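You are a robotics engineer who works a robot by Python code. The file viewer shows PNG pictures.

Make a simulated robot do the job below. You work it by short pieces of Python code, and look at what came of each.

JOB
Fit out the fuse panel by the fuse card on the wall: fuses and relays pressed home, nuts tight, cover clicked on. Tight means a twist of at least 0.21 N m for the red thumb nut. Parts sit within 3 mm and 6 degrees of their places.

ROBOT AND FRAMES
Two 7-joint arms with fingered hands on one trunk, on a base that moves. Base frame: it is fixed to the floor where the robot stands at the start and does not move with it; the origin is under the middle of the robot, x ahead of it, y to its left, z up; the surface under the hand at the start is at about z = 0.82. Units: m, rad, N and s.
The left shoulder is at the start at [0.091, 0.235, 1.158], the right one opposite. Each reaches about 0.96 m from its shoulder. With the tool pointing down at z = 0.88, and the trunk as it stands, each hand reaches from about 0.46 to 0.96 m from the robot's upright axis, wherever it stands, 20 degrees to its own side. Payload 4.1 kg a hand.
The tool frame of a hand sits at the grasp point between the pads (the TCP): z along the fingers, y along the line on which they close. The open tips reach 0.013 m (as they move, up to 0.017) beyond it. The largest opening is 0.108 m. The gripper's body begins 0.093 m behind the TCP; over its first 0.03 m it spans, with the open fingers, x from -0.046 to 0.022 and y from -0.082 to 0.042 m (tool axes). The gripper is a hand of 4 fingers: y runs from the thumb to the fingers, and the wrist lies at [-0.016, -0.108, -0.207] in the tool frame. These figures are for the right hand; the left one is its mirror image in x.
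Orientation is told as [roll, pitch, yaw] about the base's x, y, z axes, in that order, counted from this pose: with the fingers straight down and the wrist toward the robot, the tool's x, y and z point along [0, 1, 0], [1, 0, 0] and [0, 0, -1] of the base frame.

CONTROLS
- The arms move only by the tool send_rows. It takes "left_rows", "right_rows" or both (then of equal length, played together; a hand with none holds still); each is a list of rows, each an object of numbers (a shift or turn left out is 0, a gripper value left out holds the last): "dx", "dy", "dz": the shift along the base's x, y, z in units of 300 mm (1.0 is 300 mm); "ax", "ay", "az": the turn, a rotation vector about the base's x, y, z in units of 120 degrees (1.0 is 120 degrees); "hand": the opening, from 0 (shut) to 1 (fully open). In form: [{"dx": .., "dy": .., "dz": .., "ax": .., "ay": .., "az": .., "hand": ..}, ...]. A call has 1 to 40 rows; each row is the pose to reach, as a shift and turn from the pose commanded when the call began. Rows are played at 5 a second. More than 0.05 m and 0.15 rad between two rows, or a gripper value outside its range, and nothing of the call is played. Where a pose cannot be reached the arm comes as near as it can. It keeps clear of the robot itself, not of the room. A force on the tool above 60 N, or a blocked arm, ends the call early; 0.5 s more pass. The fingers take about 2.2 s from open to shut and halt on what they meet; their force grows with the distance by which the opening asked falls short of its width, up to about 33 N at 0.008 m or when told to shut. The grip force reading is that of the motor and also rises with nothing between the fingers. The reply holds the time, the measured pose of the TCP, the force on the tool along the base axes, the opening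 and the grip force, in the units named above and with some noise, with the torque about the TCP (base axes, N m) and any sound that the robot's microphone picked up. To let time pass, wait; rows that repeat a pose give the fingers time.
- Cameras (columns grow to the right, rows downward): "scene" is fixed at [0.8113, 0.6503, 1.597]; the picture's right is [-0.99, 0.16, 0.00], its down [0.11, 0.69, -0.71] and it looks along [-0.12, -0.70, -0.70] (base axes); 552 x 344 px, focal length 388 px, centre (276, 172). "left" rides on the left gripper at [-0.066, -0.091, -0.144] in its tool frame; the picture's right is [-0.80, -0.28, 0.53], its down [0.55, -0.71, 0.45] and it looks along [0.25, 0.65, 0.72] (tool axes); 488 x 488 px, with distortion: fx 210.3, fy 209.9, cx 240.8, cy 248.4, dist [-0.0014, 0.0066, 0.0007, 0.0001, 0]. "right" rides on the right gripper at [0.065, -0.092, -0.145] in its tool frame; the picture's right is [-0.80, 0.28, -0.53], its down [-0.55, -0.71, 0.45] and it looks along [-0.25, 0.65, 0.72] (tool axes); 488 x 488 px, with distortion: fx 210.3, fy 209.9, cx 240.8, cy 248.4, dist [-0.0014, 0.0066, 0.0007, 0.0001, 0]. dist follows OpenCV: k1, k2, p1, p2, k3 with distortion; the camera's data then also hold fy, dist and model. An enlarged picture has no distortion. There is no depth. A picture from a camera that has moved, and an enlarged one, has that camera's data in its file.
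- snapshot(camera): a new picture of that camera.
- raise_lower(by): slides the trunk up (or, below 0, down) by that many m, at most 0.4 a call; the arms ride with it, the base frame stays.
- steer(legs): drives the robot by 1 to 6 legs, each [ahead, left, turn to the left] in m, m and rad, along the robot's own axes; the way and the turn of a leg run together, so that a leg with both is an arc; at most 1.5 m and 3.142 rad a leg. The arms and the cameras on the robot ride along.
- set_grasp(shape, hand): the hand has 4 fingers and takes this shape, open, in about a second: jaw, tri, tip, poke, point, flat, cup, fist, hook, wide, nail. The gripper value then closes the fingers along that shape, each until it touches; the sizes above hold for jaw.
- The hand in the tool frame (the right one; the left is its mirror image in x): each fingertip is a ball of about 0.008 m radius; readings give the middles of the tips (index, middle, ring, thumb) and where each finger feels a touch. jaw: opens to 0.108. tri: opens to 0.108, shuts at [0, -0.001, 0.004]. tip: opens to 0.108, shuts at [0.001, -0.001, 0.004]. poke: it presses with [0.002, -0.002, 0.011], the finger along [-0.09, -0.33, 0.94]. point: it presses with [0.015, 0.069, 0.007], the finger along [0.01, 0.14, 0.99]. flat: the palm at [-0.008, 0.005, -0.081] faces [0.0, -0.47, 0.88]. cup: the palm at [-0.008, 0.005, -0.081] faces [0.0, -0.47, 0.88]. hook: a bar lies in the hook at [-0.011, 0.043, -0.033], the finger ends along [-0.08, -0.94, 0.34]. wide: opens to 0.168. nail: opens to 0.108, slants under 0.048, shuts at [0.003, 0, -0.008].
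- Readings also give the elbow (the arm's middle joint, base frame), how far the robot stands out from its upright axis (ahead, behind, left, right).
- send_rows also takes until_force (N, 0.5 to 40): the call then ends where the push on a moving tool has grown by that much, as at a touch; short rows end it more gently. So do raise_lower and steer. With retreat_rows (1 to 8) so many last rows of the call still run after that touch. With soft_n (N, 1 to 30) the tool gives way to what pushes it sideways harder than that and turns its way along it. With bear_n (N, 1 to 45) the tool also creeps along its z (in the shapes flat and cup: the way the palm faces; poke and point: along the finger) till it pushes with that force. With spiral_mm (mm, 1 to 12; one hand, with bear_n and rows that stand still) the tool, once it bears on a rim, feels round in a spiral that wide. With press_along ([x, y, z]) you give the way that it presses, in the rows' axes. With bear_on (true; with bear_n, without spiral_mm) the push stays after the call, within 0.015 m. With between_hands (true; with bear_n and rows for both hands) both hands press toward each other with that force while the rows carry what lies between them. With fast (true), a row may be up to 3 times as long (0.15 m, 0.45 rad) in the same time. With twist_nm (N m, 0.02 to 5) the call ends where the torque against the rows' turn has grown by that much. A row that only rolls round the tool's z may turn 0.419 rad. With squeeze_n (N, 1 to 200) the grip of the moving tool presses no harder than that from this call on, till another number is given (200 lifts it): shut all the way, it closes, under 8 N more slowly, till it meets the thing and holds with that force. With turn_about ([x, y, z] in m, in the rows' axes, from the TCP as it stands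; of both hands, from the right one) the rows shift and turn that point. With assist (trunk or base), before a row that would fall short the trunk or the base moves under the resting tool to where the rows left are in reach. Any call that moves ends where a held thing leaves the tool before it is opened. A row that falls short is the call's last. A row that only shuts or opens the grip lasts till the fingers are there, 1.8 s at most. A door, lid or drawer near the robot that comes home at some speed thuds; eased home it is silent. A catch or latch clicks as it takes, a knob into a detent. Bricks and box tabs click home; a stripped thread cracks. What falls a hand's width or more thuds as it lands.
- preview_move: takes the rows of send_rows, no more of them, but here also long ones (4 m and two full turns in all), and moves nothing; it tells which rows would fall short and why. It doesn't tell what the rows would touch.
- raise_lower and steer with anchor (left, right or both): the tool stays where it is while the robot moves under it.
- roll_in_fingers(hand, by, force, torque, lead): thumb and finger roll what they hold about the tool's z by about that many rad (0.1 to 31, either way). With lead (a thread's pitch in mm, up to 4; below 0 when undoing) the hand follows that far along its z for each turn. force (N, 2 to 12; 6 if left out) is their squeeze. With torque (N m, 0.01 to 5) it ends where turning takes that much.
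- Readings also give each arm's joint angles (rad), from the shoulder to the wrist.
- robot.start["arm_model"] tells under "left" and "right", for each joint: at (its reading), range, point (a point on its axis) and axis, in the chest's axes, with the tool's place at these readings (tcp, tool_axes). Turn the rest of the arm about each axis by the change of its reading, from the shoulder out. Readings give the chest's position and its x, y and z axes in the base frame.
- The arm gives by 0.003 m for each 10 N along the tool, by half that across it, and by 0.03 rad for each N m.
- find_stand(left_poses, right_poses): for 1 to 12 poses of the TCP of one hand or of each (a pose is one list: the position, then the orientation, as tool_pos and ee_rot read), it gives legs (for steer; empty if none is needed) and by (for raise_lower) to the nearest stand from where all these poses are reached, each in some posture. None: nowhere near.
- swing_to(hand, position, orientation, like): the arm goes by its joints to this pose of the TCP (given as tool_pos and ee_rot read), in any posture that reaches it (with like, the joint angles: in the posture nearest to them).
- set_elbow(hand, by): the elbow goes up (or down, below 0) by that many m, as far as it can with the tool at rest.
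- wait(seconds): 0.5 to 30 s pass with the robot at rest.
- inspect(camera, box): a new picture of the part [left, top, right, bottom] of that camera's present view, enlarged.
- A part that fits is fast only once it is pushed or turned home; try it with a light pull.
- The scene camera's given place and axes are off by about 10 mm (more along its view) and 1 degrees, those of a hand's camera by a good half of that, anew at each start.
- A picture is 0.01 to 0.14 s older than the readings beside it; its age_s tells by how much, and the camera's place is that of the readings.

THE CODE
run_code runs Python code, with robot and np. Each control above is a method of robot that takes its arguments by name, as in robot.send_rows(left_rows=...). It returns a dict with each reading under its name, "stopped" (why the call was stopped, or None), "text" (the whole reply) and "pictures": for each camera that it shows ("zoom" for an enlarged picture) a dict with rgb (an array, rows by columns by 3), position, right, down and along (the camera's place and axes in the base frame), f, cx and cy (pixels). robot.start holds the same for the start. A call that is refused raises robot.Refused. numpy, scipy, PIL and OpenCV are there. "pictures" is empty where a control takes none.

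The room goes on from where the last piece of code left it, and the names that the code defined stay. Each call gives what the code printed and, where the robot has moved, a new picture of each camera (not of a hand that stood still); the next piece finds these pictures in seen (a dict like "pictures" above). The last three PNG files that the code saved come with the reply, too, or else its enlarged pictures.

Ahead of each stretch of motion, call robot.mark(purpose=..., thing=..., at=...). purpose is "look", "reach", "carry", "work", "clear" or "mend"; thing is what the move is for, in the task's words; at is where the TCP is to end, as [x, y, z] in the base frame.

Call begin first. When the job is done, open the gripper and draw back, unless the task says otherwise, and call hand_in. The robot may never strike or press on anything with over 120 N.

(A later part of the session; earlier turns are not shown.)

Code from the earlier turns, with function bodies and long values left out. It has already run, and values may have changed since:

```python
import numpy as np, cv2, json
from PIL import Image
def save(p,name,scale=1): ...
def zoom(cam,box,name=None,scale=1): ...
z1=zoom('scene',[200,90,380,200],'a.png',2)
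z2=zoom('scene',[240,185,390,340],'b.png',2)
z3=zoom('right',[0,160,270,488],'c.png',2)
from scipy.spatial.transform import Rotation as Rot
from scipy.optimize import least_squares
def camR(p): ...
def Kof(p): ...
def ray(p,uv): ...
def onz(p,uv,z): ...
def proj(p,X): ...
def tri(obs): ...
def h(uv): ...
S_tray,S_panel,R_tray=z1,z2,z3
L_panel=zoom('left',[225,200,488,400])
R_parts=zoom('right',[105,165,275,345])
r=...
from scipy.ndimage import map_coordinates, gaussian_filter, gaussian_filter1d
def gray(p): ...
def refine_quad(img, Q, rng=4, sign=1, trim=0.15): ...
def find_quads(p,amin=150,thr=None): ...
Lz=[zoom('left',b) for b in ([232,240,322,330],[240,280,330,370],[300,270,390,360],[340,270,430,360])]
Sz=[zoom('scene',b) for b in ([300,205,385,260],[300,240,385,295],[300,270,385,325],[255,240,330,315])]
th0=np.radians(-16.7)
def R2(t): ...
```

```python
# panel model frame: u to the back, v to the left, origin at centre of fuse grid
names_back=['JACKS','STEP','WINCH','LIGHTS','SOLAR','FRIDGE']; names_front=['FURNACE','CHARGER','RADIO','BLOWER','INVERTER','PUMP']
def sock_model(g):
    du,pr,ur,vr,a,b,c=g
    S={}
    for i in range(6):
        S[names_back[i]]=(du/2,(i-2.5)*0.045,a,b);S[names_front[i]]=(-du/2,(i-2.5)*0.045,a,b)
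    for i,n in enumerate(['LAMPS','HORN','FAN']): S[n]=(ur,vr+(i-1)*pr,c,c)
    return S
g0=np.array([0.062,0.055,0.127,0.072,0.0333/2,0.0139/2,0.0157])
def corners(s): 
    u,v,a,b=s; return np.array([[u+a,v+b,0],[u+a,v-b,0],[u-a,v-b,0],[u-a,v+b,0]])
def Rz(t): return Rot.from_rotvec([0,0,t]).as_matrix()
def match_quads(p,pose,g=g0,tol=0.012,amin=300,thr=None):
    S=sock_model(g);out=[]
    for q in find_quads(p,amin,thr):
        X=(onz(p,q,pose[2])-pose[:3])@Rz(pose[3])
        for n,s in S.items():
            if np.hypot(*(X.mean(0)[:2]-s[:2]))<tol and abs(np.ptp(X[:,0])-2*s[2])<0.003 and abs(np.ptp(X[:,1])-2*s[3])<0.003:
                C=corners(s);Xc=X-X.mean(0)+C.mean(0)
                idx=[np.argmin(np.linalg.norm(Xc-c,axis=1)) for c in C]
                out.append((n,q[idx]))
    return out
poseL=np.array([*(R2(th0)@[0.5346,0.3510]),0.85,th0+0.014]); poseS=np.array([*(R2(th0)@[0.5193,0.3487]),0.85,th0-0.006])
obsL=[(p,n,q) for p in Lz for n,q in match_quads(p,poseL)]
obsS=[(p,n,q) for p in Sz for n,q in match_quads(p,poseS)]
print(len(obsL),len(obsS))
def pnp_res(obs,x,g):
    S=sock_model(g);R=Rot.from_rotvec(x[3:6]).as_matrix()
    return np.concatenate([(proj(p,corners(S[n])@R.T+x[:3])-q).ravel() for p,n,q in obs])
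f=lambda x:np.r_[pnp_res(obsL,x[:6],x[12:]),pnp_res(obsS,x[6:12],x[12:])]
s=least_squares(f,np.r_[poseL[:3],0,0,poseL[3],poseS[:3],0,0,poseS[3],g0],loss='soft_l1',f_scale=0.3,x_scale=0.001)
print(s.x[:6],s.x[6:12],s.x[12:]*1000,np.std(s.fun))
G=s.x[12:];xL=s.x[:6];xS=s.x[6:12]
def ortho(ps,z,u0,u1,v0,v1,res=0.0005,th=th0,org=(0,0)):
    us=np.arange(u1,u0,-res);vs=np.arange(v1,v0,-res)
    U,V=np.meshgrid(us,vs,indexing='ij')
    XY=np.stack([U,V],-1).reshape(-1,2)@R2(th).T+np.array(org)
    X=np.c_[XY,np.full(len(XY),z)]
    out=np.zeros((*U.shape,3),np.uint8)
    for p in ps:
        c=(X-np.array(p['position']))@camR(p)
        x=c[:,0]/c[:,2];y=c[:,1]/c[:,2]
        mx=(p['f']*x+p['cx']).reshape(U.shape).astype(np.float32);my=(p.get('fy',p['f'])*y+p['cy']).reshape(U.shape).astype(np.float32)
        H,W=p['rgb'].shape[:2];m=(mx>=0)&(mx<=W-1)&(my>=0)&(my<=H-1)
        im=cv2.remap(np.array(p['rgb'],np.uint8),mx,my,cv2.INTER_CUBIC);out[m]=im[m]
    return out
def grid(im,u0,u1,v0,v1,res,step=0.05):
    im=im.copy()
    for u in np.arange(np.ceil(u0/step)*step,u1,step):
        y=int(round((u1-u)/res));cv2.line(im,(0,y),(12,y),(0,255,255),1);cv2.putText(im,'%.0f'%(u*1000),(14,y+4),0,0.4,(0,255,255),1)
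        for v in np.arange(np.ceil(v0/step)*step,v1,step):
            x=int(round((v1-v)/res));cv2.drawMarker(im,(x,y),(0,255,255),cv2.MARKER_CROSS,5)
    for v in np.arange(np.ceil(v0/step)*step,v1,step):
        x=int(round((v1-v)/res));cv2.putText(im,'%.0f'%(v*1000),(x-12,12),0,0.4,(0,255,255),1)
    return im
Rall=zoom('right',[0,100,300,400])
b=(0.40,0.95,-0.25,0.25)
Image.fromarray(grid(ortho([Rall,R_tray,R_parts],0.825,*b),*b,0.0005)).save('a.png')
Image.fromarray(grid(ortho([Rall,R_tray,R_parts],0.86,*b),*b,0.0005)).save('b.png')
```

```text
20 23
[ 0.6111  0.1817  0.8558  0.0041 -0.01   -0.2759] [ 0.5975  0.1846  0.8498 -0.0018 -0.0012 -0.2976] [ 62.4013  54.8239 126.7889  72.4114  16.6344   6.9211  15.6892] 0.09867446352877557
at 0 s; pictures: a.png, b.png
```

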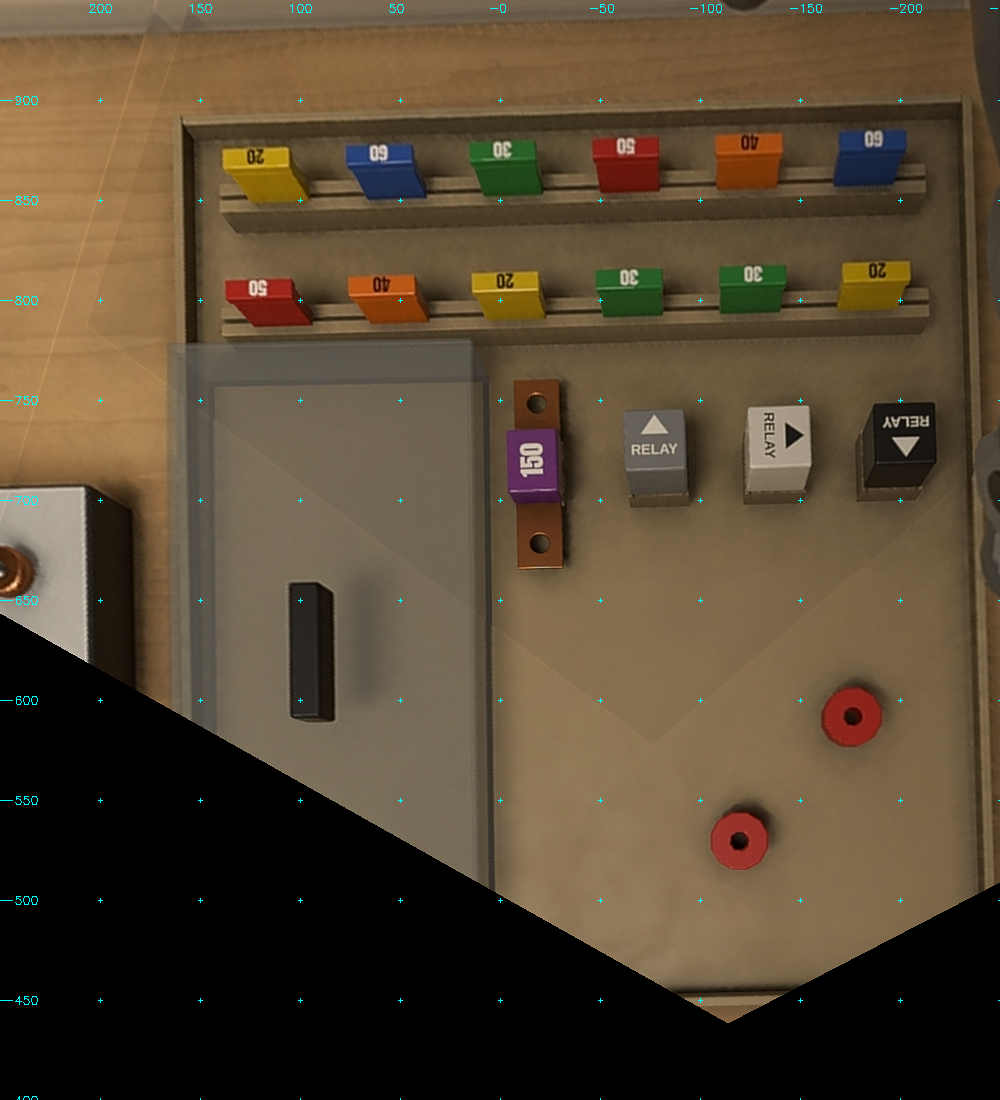

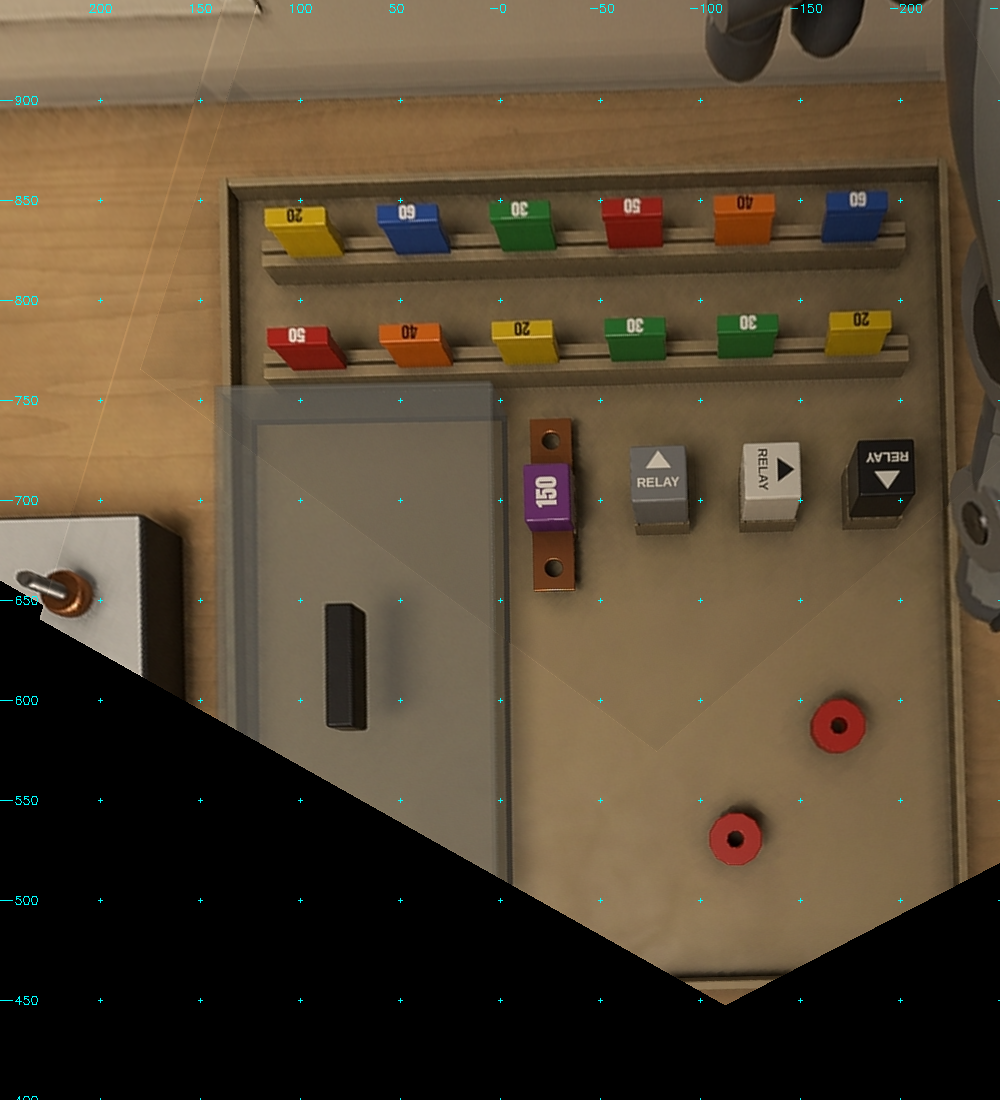

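```python
R0=np.array([[0,1,0],[1,0,0],[0,0,-1.]])
def Rtool(rpy): return Rot.from_euler('xyz',rpy).as_matrix()@R0
ST={'r':robot.start}
def pose(hand):
    r=ST['r'];return np.array(r[hand+'_tool_pos']),np.array(r[hand+'_ee_rot'])
def row(d,rv,hand=None):
    o=dict(dx=float(d[0]/0.3),dy=float(d[1]/0.3),dz=float(d[2]/0.3),ax=float(rv[0]/np.radians(120)),ay=float(rv[1]/np.radians(120)),az=float(rv[2]/np.radians(120)))
    if hand is not None:o['hand']=float(np.clip(hand,0,1))
    return o
TH=np.radians(-15.7)
def B(u,v,z,th=th0): return np.array([*(R2(th)@[u,v]),z])
def prev(hand,pts):
    p,e=pose(hand);rows=[]
    for P,yaw in pts:
        rows.append(row(np.array(P)-p,[0,0,yaw-e[2]]))
    return robot.preview_move(**{hand+'_rows':rows})['text']
d=np.radians
print(prev('right',[(B(.785,-.18,.86),TH),(B(.845,-.18,.86),TH),(B(.845,.10,.86),TH),(B(.56,.24,.93),TH+d(90)),(B(.56,.465,.87),TH+d(90)),(B(.495,.465,.87),TH+d(90)),(B(.495,.236,.87),TH+d(90)),(B(.655,.48,.87),TH+d(90))]))
print(prev('right',[(B(.71,-.19,.86),TH-d(90)),(B(.71,-.19,.93),TH),(B(.655,.425,.87),TH+d(90))]))
print(prev('right',[(B(.71,-.19,.86),TH),(B(.655,.425,.93),TH+d(90)),(B(.655,.425,.87),TH+d(180))]))
print(prev('right',[(B(.71,-.08,.86),TH),(B(.655,.48,.87),TH),(B(.53,.35,.9),TH)]))
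print(prev('right',[(B(.71,-.08,.86),TH+d(90)),(B(.62,.075,.87),TH+d(90)),(B(.53,-.118,.83),TH),(B(.59,-.17,.83),TH)]))
print(prev('left',[((0.46,0.46,1.08),d(-45))]))
```

```text
right hand would fall short: row 4, 5, 6, 7, 8 (row 4: joint 7 at its end (1 is at the shoulder); short by 0.079 m and 0.401 rad; no clear posture reaches the last pose from here; it does with the base 0.071 m ahead and 0.071 to the left; with assist the robot looks for a place from which the rows are in reach)
right fingertips at the last pose, as now bent (base frame): [[0.771, 0.333, 0.868], [0.79, 0.329, 0.868], [0.807, 0.324, 0.872], [0.754, 0.211, 0.87]]
right hand would fall short: row 3 (row 3: joint 7 at its end (1 is at the shoulder); short by 0.202 m and 0.524 rad; the last pose is in reach with the trunk moved by -0.05 m; with assist the robot looks for a place from which the rows are in reach)
right fingertips at the last pose, as now bent (base frame): [[0.755, 0.28, 0.868], [0.774, 0.276, 0.868], [0.791, 0.271, 0.872], [0.738, 0.158, 0.87]]
right hand would fall short: row 2, 3 (row 2: joint 7 at its end (1 is at the shoulder); short by 0.2 m and 0.506 rad; no clear posture reaches the last pose from here; it does with the base 0.212 m ahead and 0.212 to the left; with assist the robot looks for a place from which the rows are in reach)
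right fingertips at the last pose, as now bent (base frame): [[0.686, 0.227, 0.868], [0.691, 0.245, 0.868], [0.695, 0.263, 0.872], [0.808, 0.209, 0.87]]
right hand would fall short: row 2, 3 (row 2: the arm would meet the other arm; short by 0.144 m and 0.0 rad; the last pose is in reach with the trunk moved by 0.1 m; with assist the robot looks for a place from which the rows are in reach)
right fingertips at the last pose, as now bent (base frame): [[0.667, 0.175, 0.898], [0.663, 0.157, 0.898], [0.658, 0.139, 0.902], [0.546, 0.193, 0.9]]
right hand would fall short: row 1, 2, 3 (row 1: joint 7 at its end (1 is at the shoulder); short by 0.144 m and 0.82 rad; another posture of the arm reaches the last pose; with assist the robot looks for a place from which the rows are in reach)
right fingertips at the last pose, as now bent (base frame): [[0.576, -0.34, 0.828], [0.571, -0.359, 0.828], [0.567, -0.376, 0.832], [0.454, -0.323, 0.83]]
every row is in reach
left fingertips at the last pose, as now bent (base frame): [[0.495, 0.411, 1.077], [0.509, 0.425, 1.077], [0.522, 0.437, 1.081], [0.42, 0.509, 1.079]]
at 0 s; pictures: scene
```

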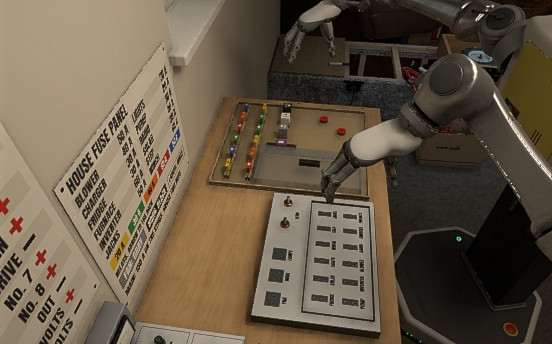

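```python
AM=robot.start['arm_model']
def fk(hand,q,chest=None,full=False):
    m=AM[hand];R=np.eye(3);t=np.zeros(3);pts=[];axs=[]
    for i in range(7):
        a=np.array(m['axis'][i]);a=a/np.linalg.norm(a);c=np.array(m['point'][i])
        pts.append(R@c+t);axs.append(R@a)
        Ri=Rot.from_rotvec(a*(q[i]-m['at'][i])).as_matrix()
        t=t+R@(c-Ri@c);R=R@Ri
    P=R@np.array(m['tcp'])+t;Rt=R@np.array(m['tool_axes']).T
    if full:return P,Rt,np.array(pts),np.array(axs)
    return P,Rt
CH0=np.array(robot.start['chest position']);CR0=np.array(robot.start['chest axes']).T
def ik(hand,P,Rt,q0,stand=(0,0,0,0),iters=120,wn=0.05):
    Rb=Rz(stand[2]);ch=Rb@CH0+[stand[0],stand[1],stand[3]];Rc=Rb@CR0
    P=Rc.T@(P-ch);Rt=Rc.T@Rt
    rg=np.array(AM[hand]['range']);mid=rg.mean(1);hw=(rg[:,1]-rg[:,0])/2
    q=np.array(q0,float)
    for it in range(iters):
        p,R,pts,axs=fk(hand,q,full=True)
        e=np.r_[P-p,0.3*Rot.from_matrix(Rt@R.T).as_rotvec()]
        J=np.vstack([np.cross(axs,p-pts).T,0.3*axs.T])
        Ji=J.T@np.linalg.inv(J@J.T+1e-4*np.eye(6))
        dq=Ji@e
        if it<iters-10: dq=dq+(np.eye(7)-Ji@J)@(-wn*4*((q-mid)/hw)**5)
        n=np.abs(dq).max()
        if n>0.3:dq*=0.3/n
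        q=np.clip(q+dq,rg[:,0]+0.02,rg[:,1]-0.02)
        if n<2e-3 and np.linalg.norm(e)<1e-4:break
    marg=np.minimum(q-rg[:,0],rg[:,1]-q)
    return q,np.linalg.norm(e),marg,Rc@pts[3]+ch
for hd in('left','right'):
    pts=np.array(AM[hd]['point']);print(hd,np.linalg.norm(pts[3]-pts[1]),np.linalg.norm(pts[5]-pts[3]))
qR=np.array(AM['right']['at']);qR2=qR+[0,0,0,0,np.pi,-2*qR[5],np.pi];qL=np.array(AM['left']['at'])
def stations(sg):
    return [('N6',B(.785,-.18,.86),0),('F6',B(.845,-.18,.86),0),('F1',B(.845,.10,.86),0),('N1',B(.785,.10,.86),0),
     ('jacks',B(.565,.237,.87),90*sg),('fridge',B(.565,.465,.87),90*sg),('pump',B(.5,.465,.87),90*sg),('furn',B(.5,.236,.87),90*sg),('fan90',B(.66,.48,.87),90*sg),('fan0',B(.66,.48,.87),0),
     ('black-90',B(.71,-.19,.86),-90),('black90',B(.71,-.19,.86),90),('horn-90',B(.66,.425,.87),-90),('horn90',B(.66,.425,.87),90),('cover',B(.62,.075,.88),90*sg),('coverP',B(.53,.35,.9),0),('nut',B(.53,-.118,.83),0),('stud',B(.66,.24,.87),0)]
def survey(hand,q0,sg,stand):
    for n,P,y in stations(sg):
        q,e,mg,el=ik(hand,P,Rtool([0,0,TH+d(y)]),q0,stand)
        print('%-9s'%n,'err %.3f'%e,'marg %.2f j%d'%(mg.min(),mg.argmin()+1),np.round(q,2),np.round(el,2))
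print('right A');survey('right',qR,1,(0,0,0,0))
print('right B');survey('right',qR2,1,(0,0,0,0))
print('left');survey('left',qL,-1,(0,0,0,0))
```

```text
left 0.38418301628260454 0.34357684729911586
right 0.38417594927324644 0.33212300432219394
right A
N6        err 0.000 marg 0.87 j7 [ 1.32  1.28 -1.51  1.48 -1.98  0.84 -2.14] [ 0.32 -0.54  1.19]
F6        err 0.000 marg 0.65 j7 [ 1.34  1.16 -1.54  1.2  -1.83  0.77 -2.35] [ 0.36 -0.51  1.18]
F1        err 0.000 marg 0.80 j4 [ 1.53  0.58 -1.63  0.84 -1.86  0.93 -2.1 ] [ 0.47 -0.31  1.17]
N1        err 0.000 marg 0.90 j5 [ 1.57  0.67 -1.66  1.15 -1.96  1.01 -1.85] [ 0.46 -0.34  1.19]
jacks     err 0.157 marg 0.02 j7 [ 1.26  0.58 -1.17  1.37 -1.56  0.93 -2.98] [ 0.45 -0.34  1.08]
fridge    err 0.333 marg 0.02 j4 [ 1.58 -0.26 -1.18  0.05 -1.17  0.99 -2.98] [ 0.4  -0.01  1.11]
pump      err 0.178 marg 0.02 j7 [ 1.47 -0.04 -1.18  0.67 -1.54  0.9  -2.98] [ 0.44 -0.09  1.09]
furn      err 0.075 marg 0.02 j7 [ 1.41  0.64 -1.42  1.6  -1.57  0.74 -2.98] [ 0.46 -0.34  1.14]
fan90     err 0.620 marg 0.02 j3 [ 1.73 -0.21 -2.55  0.13  1.18  1.29 -2.9 ] [ 0.43 -0.05  1.18]
fan0      err 0.191 marg 0.02 j5 [ 1.69 -0.34 -0.12  0.07 -2.84  1.18 -2.1 ] [ 0.4  -0.01  1.11]
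black-90  err 0.000 marg 0.39 j6 [ 1.58  1.   -1.86  1.34 -1.66  1.62 -0.68] [ 0.4  -0.45  1.22]
black90   err 0.455 marg 0.02 j7 [ 0.77  0.91 -0.33  0.96 -1.54  1.55 -2.98] [ 0.33 -0.5   1.01]
horn-90   err 0.422 marg 0.02 j5 [ 1.68 -0.29  0.64  0.35 -2.84  1.99 -0.78] [ 0.42 -0.04  1.22]
horn90    err 0.372 marg 0.02 j7 [ 1.62 -0.07 -2.44  0.24  0.15  0.91 -2.98] [ 0.44 -0.08  1.1 ]
cover     err 0.241 marg 0.02 j7 [ 0.97  0.8  -0.8   1.46 -1.56  1.18 -2.98] [ 0.39 -0.45  1.03]
coverP    err 0.000 marg 0.51 j2 [ 1.88  0.11 -1.71  1.17 -1.81  1.3  -1.35] [ 0.44 -0.1   1.24]
nut       err 0.000 marg 0.17 j4 [ 1.14  1.31 -1.35  2.35 -2.42  1.38 -1.42] [ 0.3  -0.56  1.16]
stud      err 0.000 marg 0.80 j2 [ 1.72  0.39 -1.72  1.23 -1.94  1.18 -1.52] [ 0.47 -0.22  1.22]
right B
N6        err 0.000 marg 0.71 j4 [ 0.82  1.17 -0.95  1.8   0.75 -1.17  1.19] [ 0.29 -0.55  1.07]
F6        err 0.000 marg 0.87 j6 [ 0.88  1.05 -0.91  1.55  0.79 -1.14  1.02] [ 0.33 -0.52  1.06]
F1        err 0.000 marg 0.73 j6 [ 1.19  0.52 -1.1   1.19  0.67 -1.28  1.22] [ 0.45 -0.33  1.05]
N1        err 0.000 marg 0.66 j6 [ 1.21  0.65 -1.26  1.5   0.72 -1.34  1.46] [ 0.44 -0.37  1.07]
jacks     err 0.000 marg 0.71 j4 [ 1.12  0.55 -1.05  1.8   1.21 -1.09  0.08] [ 0.44 -0.34  1.03]
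fridge    err 0.000 marg 0.35 j2 [ 1.46 -0.05 -1.14  0.86  1.41 -0.93 -0.18] [ 0.44 -0.09  1.09]
pump      err 0.000 marg 0.42 j2 [ 1.43  0.01 -1.24  1.17  1.26 -0.92  0.13] [ 0.45 -0.12  1.08]
furn      err 0.000 marg 0.53 j4 [ 1.1   0.56 -1.12  1.99  1.09 -1.1   0.28] [ 0.43 -0.35  1.02]
fan90     err 0.064 marg 0.13 j2 [ 1.58 -0.27 -1.    0.18  1.65 -0.97 -0.72] [ 0.42 -0.05  1.1 ]
fan0      err 0.098 marg 0.12 j2 [ 1.72 -0.28 -1.98  0.41  1.56 -1.11  1.53] [0.37 0.02 1.1 ]
black-90  err 0.000 marg 0.15 j7 [ 1.52  1.05 -1.8   1.77  1.46 -1.68  2.85] [ 0.39 -0.47  1.21]
black90   err 0.000 marg 0.69 j6 [ 0.69  1.14 -0.51  1.6   1.79 -1.31 -0.88] [ 0.27 -0.56  1.05]
horn-90   err 0.138 marg 0.02 j2 [ 1.75 -0.38 -1.57  0.13  1.54 -1.9   2.64] [ 0.4  -0.    1.15]
horn90    err 0.015 marg 0.15 j4 [ 1.59 -0.2  -0.95  0.18  1.64 -1.01 -0.77] [ 0.44 -0.07  1.11]
cover     err 0.000 marg 0.59 j4 [ 0.97  0.88 -0.89  1.93  1.44 -1.11 -0.19] [ 0.37 -0.47  1.04]
coverP    err 0.000 marg 0.49 j6 [ 1.71  0.15 -1.62  1.57  1.08 -1.51  2.12] [ 0.46 -0.13  1.19]
nut       err 0.028 marg 0.02 j4 [ 0.62  1.21 -1.14  2.49  0.36 -1.6   1.73] [ 0.24 -0.57  1.04]
stud      err 0.000 marg 0.53 j6 [ 1.44  0.42 -1.49  1.59  0.83 -1.48  1.84] [ 0.47 -0.26  1.12]
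left
N6        err 0.123 marg 0.02 j2 [ 1.69 -0.38 -1.87  0.23  1.59 -0.9   1.03] [ 0.39 -0.01  1.14]
F6        err 0.167 marg 0.02 j2 [ 1.63 -0.38 -1.86  0.17  1.61 -0.89  0.96] [0.4  0.   1.12]
F1        err 0.010 marg 0.23 j4 [ 1.58 -0.16 -1.72  0.27  1.6  -0.77  0.6 ] [0.44 0.08 1.12]
N1        err 0.000 marg 0.57 j2 [ 1.37  0.17 -1.28  1.06  0.82 -1.08  1.02] [0.46 0.18 1.07]
jacks     err 0.000 marg 0.77 j6 [ 1.13  0.76 -0.99  1.69  1.81 -1.24 -0.82] [0.42 0.41 1.07]
fridge    err 0.000 marg 0.48 j6 [ 1.09  0.92 -0.86  1.27  1.96 -1.52 -1.33] [0.39 0.47 1.09]
pump      err 0.000 marg 0.54 j6 [ 0.95  1.08 -0.8   1.57  1.99 -1.46 -1.24] [0.34 0.52 1.08]
furn      err 0.000 marg 0.56 j4 [ 1.06  0.88 -0.99  1.95  1.77 -1.17 -0.69] [0.39 0.46 1.07]
fan90     err 0.013 marg 0.26 j6 [ 1.25  0.56 -0.61  0.61  1.61 -1.74 -1.59] [0.47 0.3  1.12]
fan0      err 0.000 marg 0.94 j4 [ 1.02  0.95 -1.02  1.58  1.   -0.99  0.62] [0.37 0.48 1.07]
black-90  err 0.082 marg 0.10 j2 [ 1.54 -0.3  -0.91  0.45  1.57 -1.12 -0.91] [ 0.37 -0.03  1.13]
black90   err 0.281 marg 0.12 j2 [ 1.86 -0.28 -1.6   0.47  1.57 -1.84  2.62] [ 0.36 -0.05  1.16]
horn-90   err 0.000 marg 0.40 j6 [ 1.3   0.58 -0.88  0.69  1.86 -1.61 -1.51] [0.46 0.34 1.1 ]
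horn90    err 0.000 marg 0.37 j6 [ 1.52  0.65 -1.68  1.38  1.24 -1.63  2.37] [0.46 0.34 1.17]
cover     err 0.000 marg 0.82 j2 [ 1.3   0.42 -1.09  1.46  1.72 -1.16 -0.67] [0.46 0.28 1.08]
coverP    err 0.000 marg 0.29 j4 [ 0.99  1.1  -1.11  2.22  0.77 -1.22  1.14] [0.34 0.52 1.09]
nut       err 0.000 marg 0.41 j2 [ 1.49  0.01 -1.6   1.73  0.72 -1.47  1.89] [0.45 0.11 1.09]
stud      err 0.000 marg 0.74 j4 [ 1.16  0.67 -1.21  1.78  0.73 -1.23  1.14] [0.43 0.38 1.06]
at 0 s; pictures: none, as the robot has not moved
```

```python
def stations2():
    return [('N6',B(.785,-.18,.86),0),('F6',B(.845,-.175,.86),0),('F6up',B(.845,-.175,.91),0),('F1',B(.845,.10,.86),0),('N1',B(.785,.10,.86),0),
     ('jacks',B(.565,.237,.87),-90),('fridge',B(.565,.465,.87),-90),('pump',B(.5,.465,.87),-90),('furn',B(.5,.236,.87),-90),('furnup',B(.5,.236,.93),-90),('fan0',B(.66,.48,.87),0),
     ('black-90',B(.71,-.19,.86),-90),('horn90',B(.66,.425,.87),90),('lamps0',B(.66,.37,.87),0),('cover',B(.62,.075,.88),-90),('coverP',B(.53,.35,.9),0),('coverPup',B(.53,.35,.95),0),('nut',B(.53,-.118,.83),0),('stud',B(.66,.24,.87),0),('stud-90',B(.66,.24,.87),-90)]
res=[]
for u in (0.03,0.06,0.09):
  for v in (-0.08,-0.12,-0.16):
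    for hd in (-16,-24):
      for dz in (0,):
        st=(*(R2(th0)@[u,v]),d(hd),dz);ms=[]
        for n,P,y in stations2():
            q,e,mg,el=ik('left',P,Rtool([0,0,TH+d(y)]),qL,st,iters=60)
            mg=mg.copy();mg[3]=min(q[3]-0.5,2.513-q[3])
            ms.append((mg.min()-10*e,n,mg.argmin()+1))
        ms.sort();print(u,v,hd,dz,[(round(a,2),b,int(c)) for a,b,c in ms[:4]])
S0=robot.start['pictures']['scene']
print(onz(S0,[[420,140],[445,165],[475,165],[400,235],[470,240],[440,228],[395,250]],0.0),onz(S0,[[400,235],[470,240],[440,228],[395,250]],0.25))
print(onz(S0,[[380,110],[400,340],[222,97]],0.82)[:,:2]@R2(th0))
z=zoom('scene',[260,0,552,200],'a.png',2)
```

```text
0.03 -0.08 -16 0 [(np.float64(0.12), 'coverPup', 4), (np.float64(0.15), 'coverP', 4), (np.float64(0.3), 'nut', 4), (np.float64(0.34), 'furnup', 4)]
0.03 -0.08 -24 0 [(np.float64(0.09), 'coverPup', 4), (np.float64(0.14), 'coverP', 4), (np.float64(0.19), 'nut', 4), (np.float64(0.29), 'furnup', 4)]
0.03 -0.12 -16 0 [(np.float64(0.19), 'coverPup', 4), (np.float64(0.22), 'coverP', 4), (np.float64(0.23), 'nut', 4), (np.float64(0.38), 'horn90', 6)]
0.03 -0.12 -24 0 [(np.float64(0.12), 'nut', 4), (np.float64(0.16), 'coverPup', 4), (np.float64(0.22), 'coverP', 4), (np.float64(0.31), 'pump', 5)]
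0.03 -0.16 -16 0 [(np.float64(0.17), 'nut', 4), (np.float64(0.27), 'coverPup', 4), (np.float64(0.3), 'coverP', 4), (np.float64(0.3), 'fridge', 6)]
0.03 -0.16 -24 0 [(np.float64(0.07), 'nut', 4), (np.float64(0.24), 'coverPup', 4), (np.float64(0.31), 'coverP', 4), (np.float64(0.35), 'pump', 5)]
0.06 -0.08 -16 0 [(np.float64(0.06), 'coverPup', 4), (np.float64(0.09), 'coverP', 4), (np.float64(0.22), 'nut', 4), (np.float64(0.25), 'furnup', 4)]
0.06 -0.08 -24 0 [(np.float64(0.04), 'coverPup', 4), (np.float64(0.1), 'coverP', 4), (np.float64(0.12), 'nut', 4), (np.float64(0.2), 'furnup', 4)]
0.06 -0.12 -16 0 [(np.float64(0.13), 'coverPup', 4), (np.float64(0.15), 'nut', 4), (np.float64(0.17), 'coverP', 4), (np.float64(0.33), 'furnup', 4)]
0.06 -0.12 -24 0 [(np.float64(0.05), 'nut', 4), (np.float64(0.12), 'coverPup', 4), (np.float64(0.18), 'coverP', 4), (np.float64(0.23), 'pump', 5)]
0.06 -0.16 -16 0 [(np.float64(0.09), 'nut', 4), (np.float64(0.21), 'coverPup', 4), (np.float64(0.25), 'coverP', 4), (np.float64(0.36), 'fridge', 6)]
0.06 -0.16 -24 0 [(np.float64(-0.11), 'nut', 4), (np.float64(0.19), 'coverPup', 4), (np.float64(0.23), 'pump', 5), (np.float64(0.27), 'coverP', 4)]
0.09 -0.08 -16 0 [(np.float64(-0.04), 'coverPup', 4), (np.float64(0.05), 'coverP', 4), (np.float64(0.16), 'nut', 4), (np.float64(0.17), 'furnup', 4)]
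0.09 -0.08 -24 0 [(np.float64(-0.01), 'coverPup', 4), (np.float64(0.06), 'nut', 4), (np.float64(0.06), 'coverP', 4), (np.float64(0.12), 'furnup', 4)]
0.09 -0.12 -16 0 [(np.float64(0.08), 'coverPup', 4), (np.float64(0.08), 'nut', 4), (np.float64(0.14), 'coverP', 4), (np.float64(0.25), 'furnup', 4)]
0.09 -0.12 -24 0 [(np.float64(-0.14), 'nut', 4), (np.float64(0.09), 'coverPup', 4), (np.float64(0.15), 'coverP', 4), (np.float64(0.2), 'furnup', 4)]
0.09 -0.16 -16 0 [(np.float64(0.02), 'nut', 4), (np.float64(0.15), 'coverPup', 4), (np.float64(0.21), 'coverP', 4), (np.float64(0.31), 'stud', 4)]
0.09 -0.16 -24 0 [(np.float64(-0.43), 'nut', 4), (np.float64(0.17), 'coverPup', 4), (np.float64(0.18), 'pump', 5), (np.float64(0.25), 'coverP', 4)]
[[-0.4055 -1.0845 -0.    ]
 [-0.4548 -0.8418  0.    ]
 [-0.6313 -0.8128  0.    ]
 [ 0.0071 -0.4004  0.    ]
 [-0.3246 -0.3152  0.    ]
 [-0.2114 -0.4088  0.    ]
 [ 0.0656 -0.3196  0.    ]] [[ 0.133  -0.2359  0.25  ]
 [-0.1468 -0.164   0.25  ]
 [-0.0513 -0.243   0.25  ]
 [ 0.1823 -0.1677  0.25  ]]
[[ 0.3794 -0.2675]
 [ 0.387   0.5135]
 [ 0.9296 -0.275 ]]
at 0 s; pictures: a.png
```

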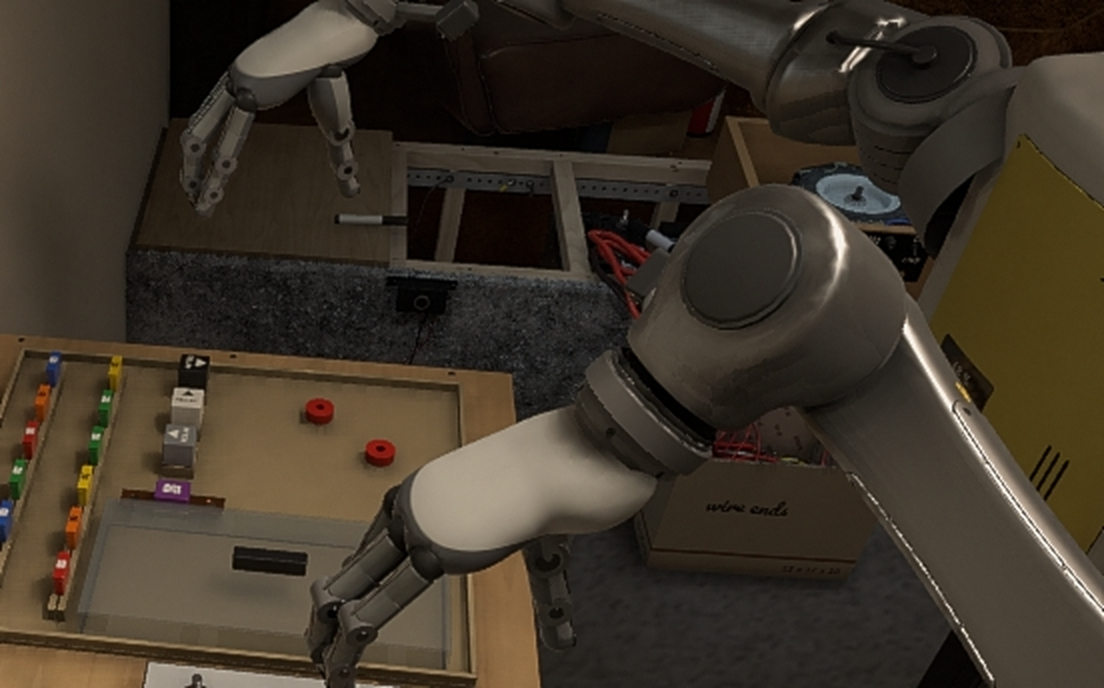

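```python
for u in (-0.01,0.015):
  for v in (-0.11,-0.14,-0.17):
        st=(*(R2(th0)@[u,v]),d(-16),0);ms=[]
        for n,P,y in stations2():
            q,e,mg,el=ik('left',P,Rtool([0,0,TH+d(y)]),qL,st,iters=60)
            mg=mg.copy();mg[3]=min(q[3]-0.5,2.513-q[3])
            ms.append((mg.min()-10*e,n,mg.argmin()+1))
        ms.sort();print(u,v,[(round(float(a),2),b,int(c)) for a,b,c in ms[:6]])
# keep start views
V0=dict(L=[zoom('left',b) for b in ([380,90,488,200],[300,200,400,300],[400,130,488,330])],
        R=[zoom('right',b) for b in ([115,170,200,255],[160,200,245,285],[190,245,275,330],[115,235,200,320],[160,265,245,350],[10,210,95,295],[60,350,180,430],[0,130,70,200])],
        S=[zoom('scene',b) for b in ([215,95,305,152],[210,135,300,192],[270,140,380,200],[300,100,380,150],[260,185,340,240])])
za=zoom('left',[175,195,260,280],'a.png',2)
zb=zoom('left',[210,320,295,405],'b.png',2)
for p in (za,zb):
    P,e=pose('left');print(proj(p,np.array(robot.start['left_fingertips'])@Rtool(e).T+P)*2)
```

```text
-0.01 -0.11 [(0.02, 'F6', 4), (0.12, 'F6up', 4), (0.27, 'coverPup', 4), (0.3, 'coverP', 4), (0.35, 'nut', 4), (0.35, 'fridge', 6)]
-0.01 -0.14 [(0.21, 'F6', 4), (0.28, 'F6up', 4), (0.29, 'fridge', 6), (0.3, 'nut', 4), (0.32, 'coverPup', 4), (0.35, 'coverP', 4)]
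-0.01 -0.17 [(0.17, 'fridge', 4), (0.26, 'nut', 4), (0.32, 'pump', 6), (0.33, 'F6', 4), (0.39, 'coverPup', 4), (0.39, 'F6up', 4)]
0.015 -0.11 [(0.21, 'coverPup', 4), (0.23, 'coverP', 4), (0.28, 'nut', 4), (0.34, 'F6', 4), (0.38, 'horn90', 6), (0.39, 'fridge', 6)]
0.015 -0.14 [(0.23, 'nut', 4), (0.26, 'coverPup', 4), (0.29, 'coverP', 4), (0.33, 'fridge', 6), (0.4, 'horn90', 6), (0.42, 'pump', 6)]
0.015 -0.17 [(0.19, 'nut', 4), (0.26, 'fridge', 6), (0.32, 'coverPup', 4), (0.35, 'coverP', 4), (0.36, 'pump', 6), (0.42, 'horn90', 6)]
[[ 671.5085  512.5715]
 [ 504.2566  629.9184]
 [ 335.2599  706.7474]
 [ 959.147  2030.1464]]
[[ 269.9979 -924.4053]
 [ 102.1209 -806.6198]
 [ -67.5075 -729.5037]
 [ 558.7116  598.842 ]]
at 0 s; pictures: a.png, b.png
```

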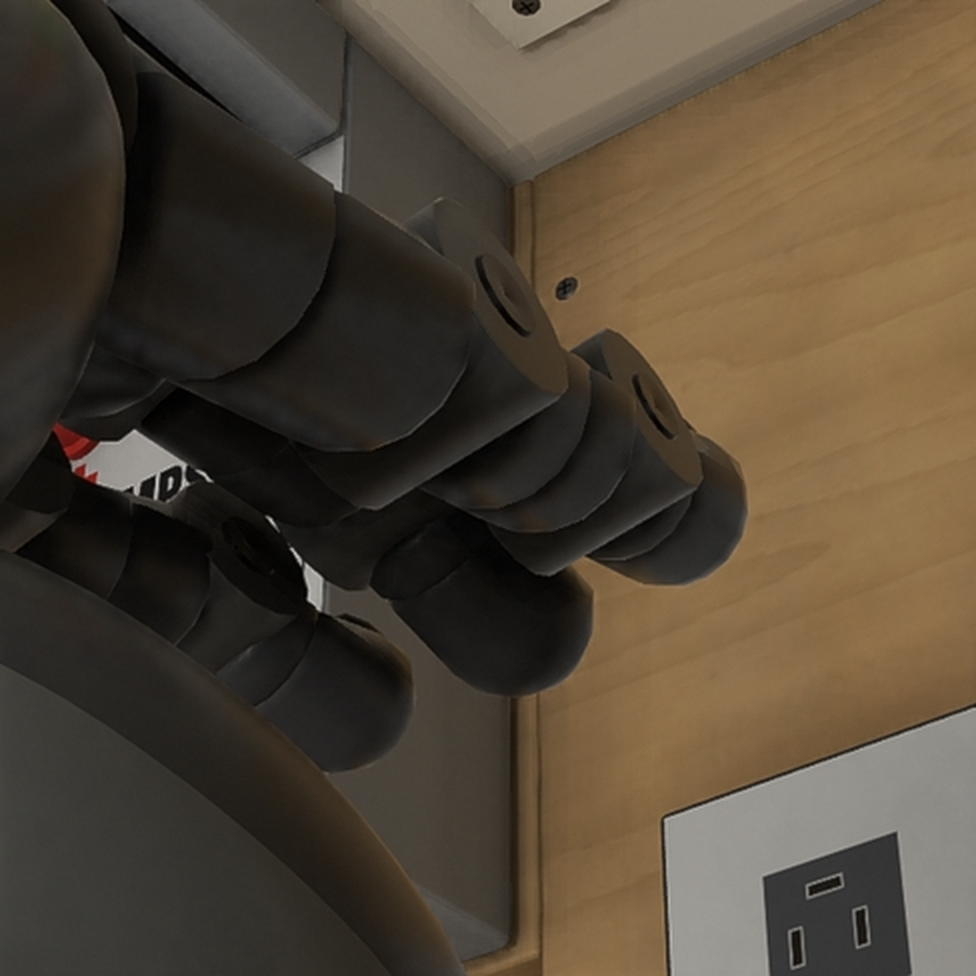

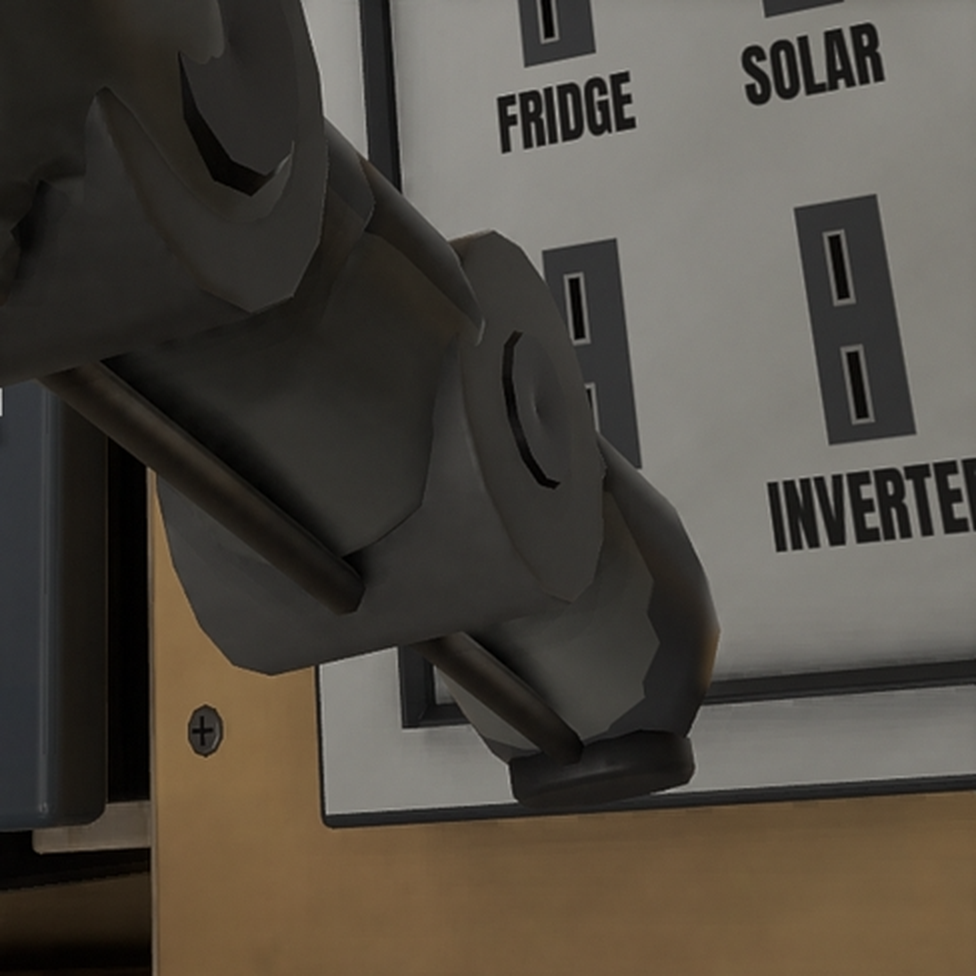

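```python
LOG=[]
def upd(r,show=True):
    ST['r']=r;LOG.append({k:v for k,v in r.items() if k!='pictures'})
    if show:
        print('t',r['t'],'stop:',r['stopped'],'| pos',np.array(r['left_tool_pos']),'rot',np.array(r['left_ee_rot']),'F',r['left_ft_force'],'M',r['left_moment'],'w',r['left_gripper_width'],'g',r['left_grip_force'])
    return r
robot.mark(purpose='reach',thing='fuses in the tray',at=[0.595,-0.113,1.09])
r=upd(robot.steer(legs=[[-0.012,-0.140,float(d(-15.8))]]))
print(r['text'])
for k,p in r['pictures'].items(): print(k,{a:b for a,b in p.items() if a in('position','right','down','along','age_s')})
```

```text
t 2.0 stop: None | pos [ 0.5952 -0.1117  1.0936] rot [ 0.001  0.002 -0.28 ] F [0.5, 0.4, 0.2] M [-0.05, 0.0, -0.03] w 0.1073 g 0.1
t: 2.0
left_tool_pos: [0.5952, -0.1117, 1.0936]
left_ee_rot: [0.001, 0.002, -0.28]
left_ft_force: [0.5, 0.4, 0.2]
left_moment: [-0.05, 0.0, -0.03]
left_gripper_width: 0.1073
left_grip_force: 0.1
left_shape: jaw
left_fingertips: [[-0.0092, 0.0612, 0.0045], [0.0104, 0.0609, 0.0041], [0.0275, 0.0612, -0.0002], [0.0073, -0.0606, 0.002]]
left_joint angles: [1.278, 1.136, -0.824, 2.278, 1.173, -1.676, 1.328]
left_elbow: [0.4528, 0.2548, 1.1822]
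right_tool_pos: [0.4406, -0.5969, 1.0748]
right_ee_rot: [0.001, 0.002, -0.277]
right_ft_force: [0.4, 0.3, -0.1]
right_moment: [-0.03, -0.01, -0.01]
right_gripper_width: 0.1076
right_grip_force: 0.0
right_shape: jaw
right_fingertips: [[0.0089, 0.0617, 0.0044], [-0.0105, 0.0622, 0.0039], [-0.0275, 0.0615, -0.0005], [-0.0075, -0.0605, 0.0012]]
right_joint angles: [0.97, 1.325, -0.421, 1.909, -1.874, 1.56, -2.438]
right_elbow: [0.0784, -0.7612, 1.1549]
trunk travel left (down, up): [-0.65, 0.29]
robot x, y, heading: [-0.0326, -0.1346, -0.276]
stands out: [0.677, 0.289, 0.583, 0.651]
chest position: [-0.0271, -0.136, 1.1432]
chest axes: [[0.9614, -0.2752, -0.004], [0.2752, 0.9614, 0.0], [0.0038, -0.0011, 1.0]]
at 2 s; pictures: scene, right, left
```

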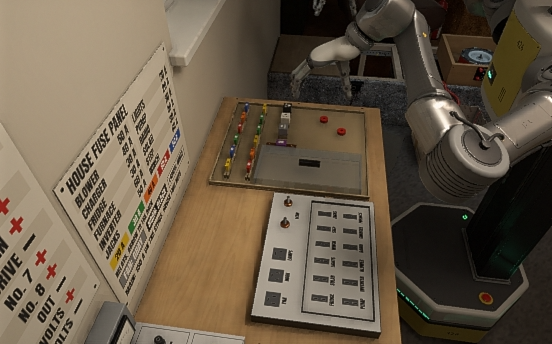

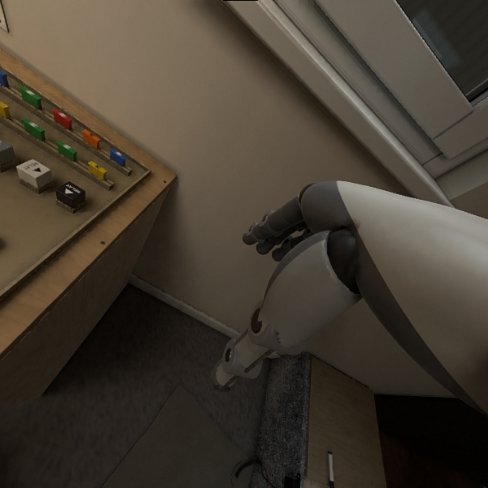

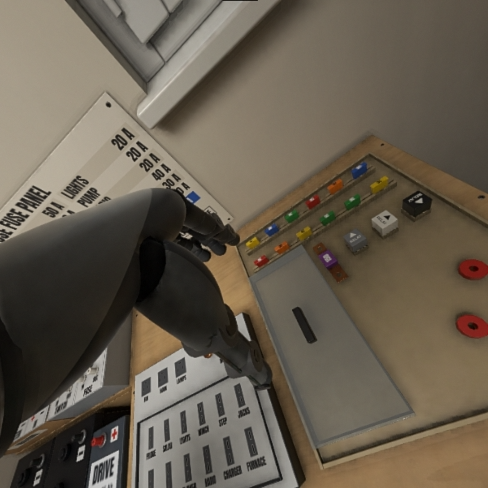

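```python
def snap(cam='left'): return robot.snapshot(camera=cam)['pictures'][cam]
p=snap();P,e=pose('left')
print('cam in tool',(np.array(p['position'])-P)@Rtool(e));print(Rtool(e).T@camR(p))
p0=robot.start['pictures']['left'];P0=np.array(robot.start['left_tool_pos']);e0=robot.start['left_ee_rot']
print('cam in tool',(np.array(p0['position'])-P0)@Rtool(e0));print(Rtool(e0).T@camR(p0))
L1=[zoom('left',b) for b in ([130,345,215,430],[135,400,223,488],[190,380,285,475])]
L1t=[zoom('left',b) for b in ([235,190,320,275],[300,160,385,245],[305,205,390,290],[350,150,440,240],[400,255,488,343],[270,280,355,365],[235,230,430,460])]
poseL=np.array([*xL[:3],xL[5]])
obsL1=[(p,n,q) for p in L1 for n,q in match_quads(p,poseL,G,tol=0.02,thr=80)]
print([n for _,n,_ in obsL1])
HE=np.zeros(6)
def cor(p,he=None):
    he=HE if he is None else he
    q=dict(p);R=camR(p);q['position']=np.array(p['position'])+R@he[:3];R=R@Rot.from_rotvec(he[3:]).as_matrix()
    q['right'],q['down'],q['along']=R.T;return q
def view_pnp(obs,x0):
    s=least_squares(lambda x:pnp_res(obs,x,G),x0,loss='soft_l1',f_scale=0.3,x_scale=0.001);return s.x,np.std(s.fun)
x1,sd=view_pnp(obsL1,xL);print(xL,x1,sd)
save(L1t[0],'a.png',2);save(L1t[1],'b.png',2);save(L1t[3],'c.png',2)
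```

```text
cam in tool [-0.0664 -0.0914 -0.1441]
[[-0.7983  0.5478  0.2502]
 [-0.2814 -0.7067  0.6492]
 [ 0.5324  0.4478  0.7183]]
cam in tool [-0.0649 -0.0912 -0.1455]
[[-0.7986  0.5486  0.2477]
 [-0.2817 -0.7044  0.6515]
 [ 0.5319  0.4505  0.717 ]]
['WINCH', 'FAN', 'HORN', 'LAMPS', 'BLOWER', 'RADIO', 'FRIDGE', 'SOLAR', 'LIGHTS', 'WINCH', 'RADIO', 'CHARGER', 'FURNACE', 'WINCH', 'STEP', 'JACKS']
[ 0.6111  0.1817  0.8558  0.0041 -0.01   -0.2759] [ 0.6117  0.1787  0.8553  0.0011 -0.0111 -0.2762] 0.1009985471291602
at 2 s; pictures: a.png, b.png, c.png
```

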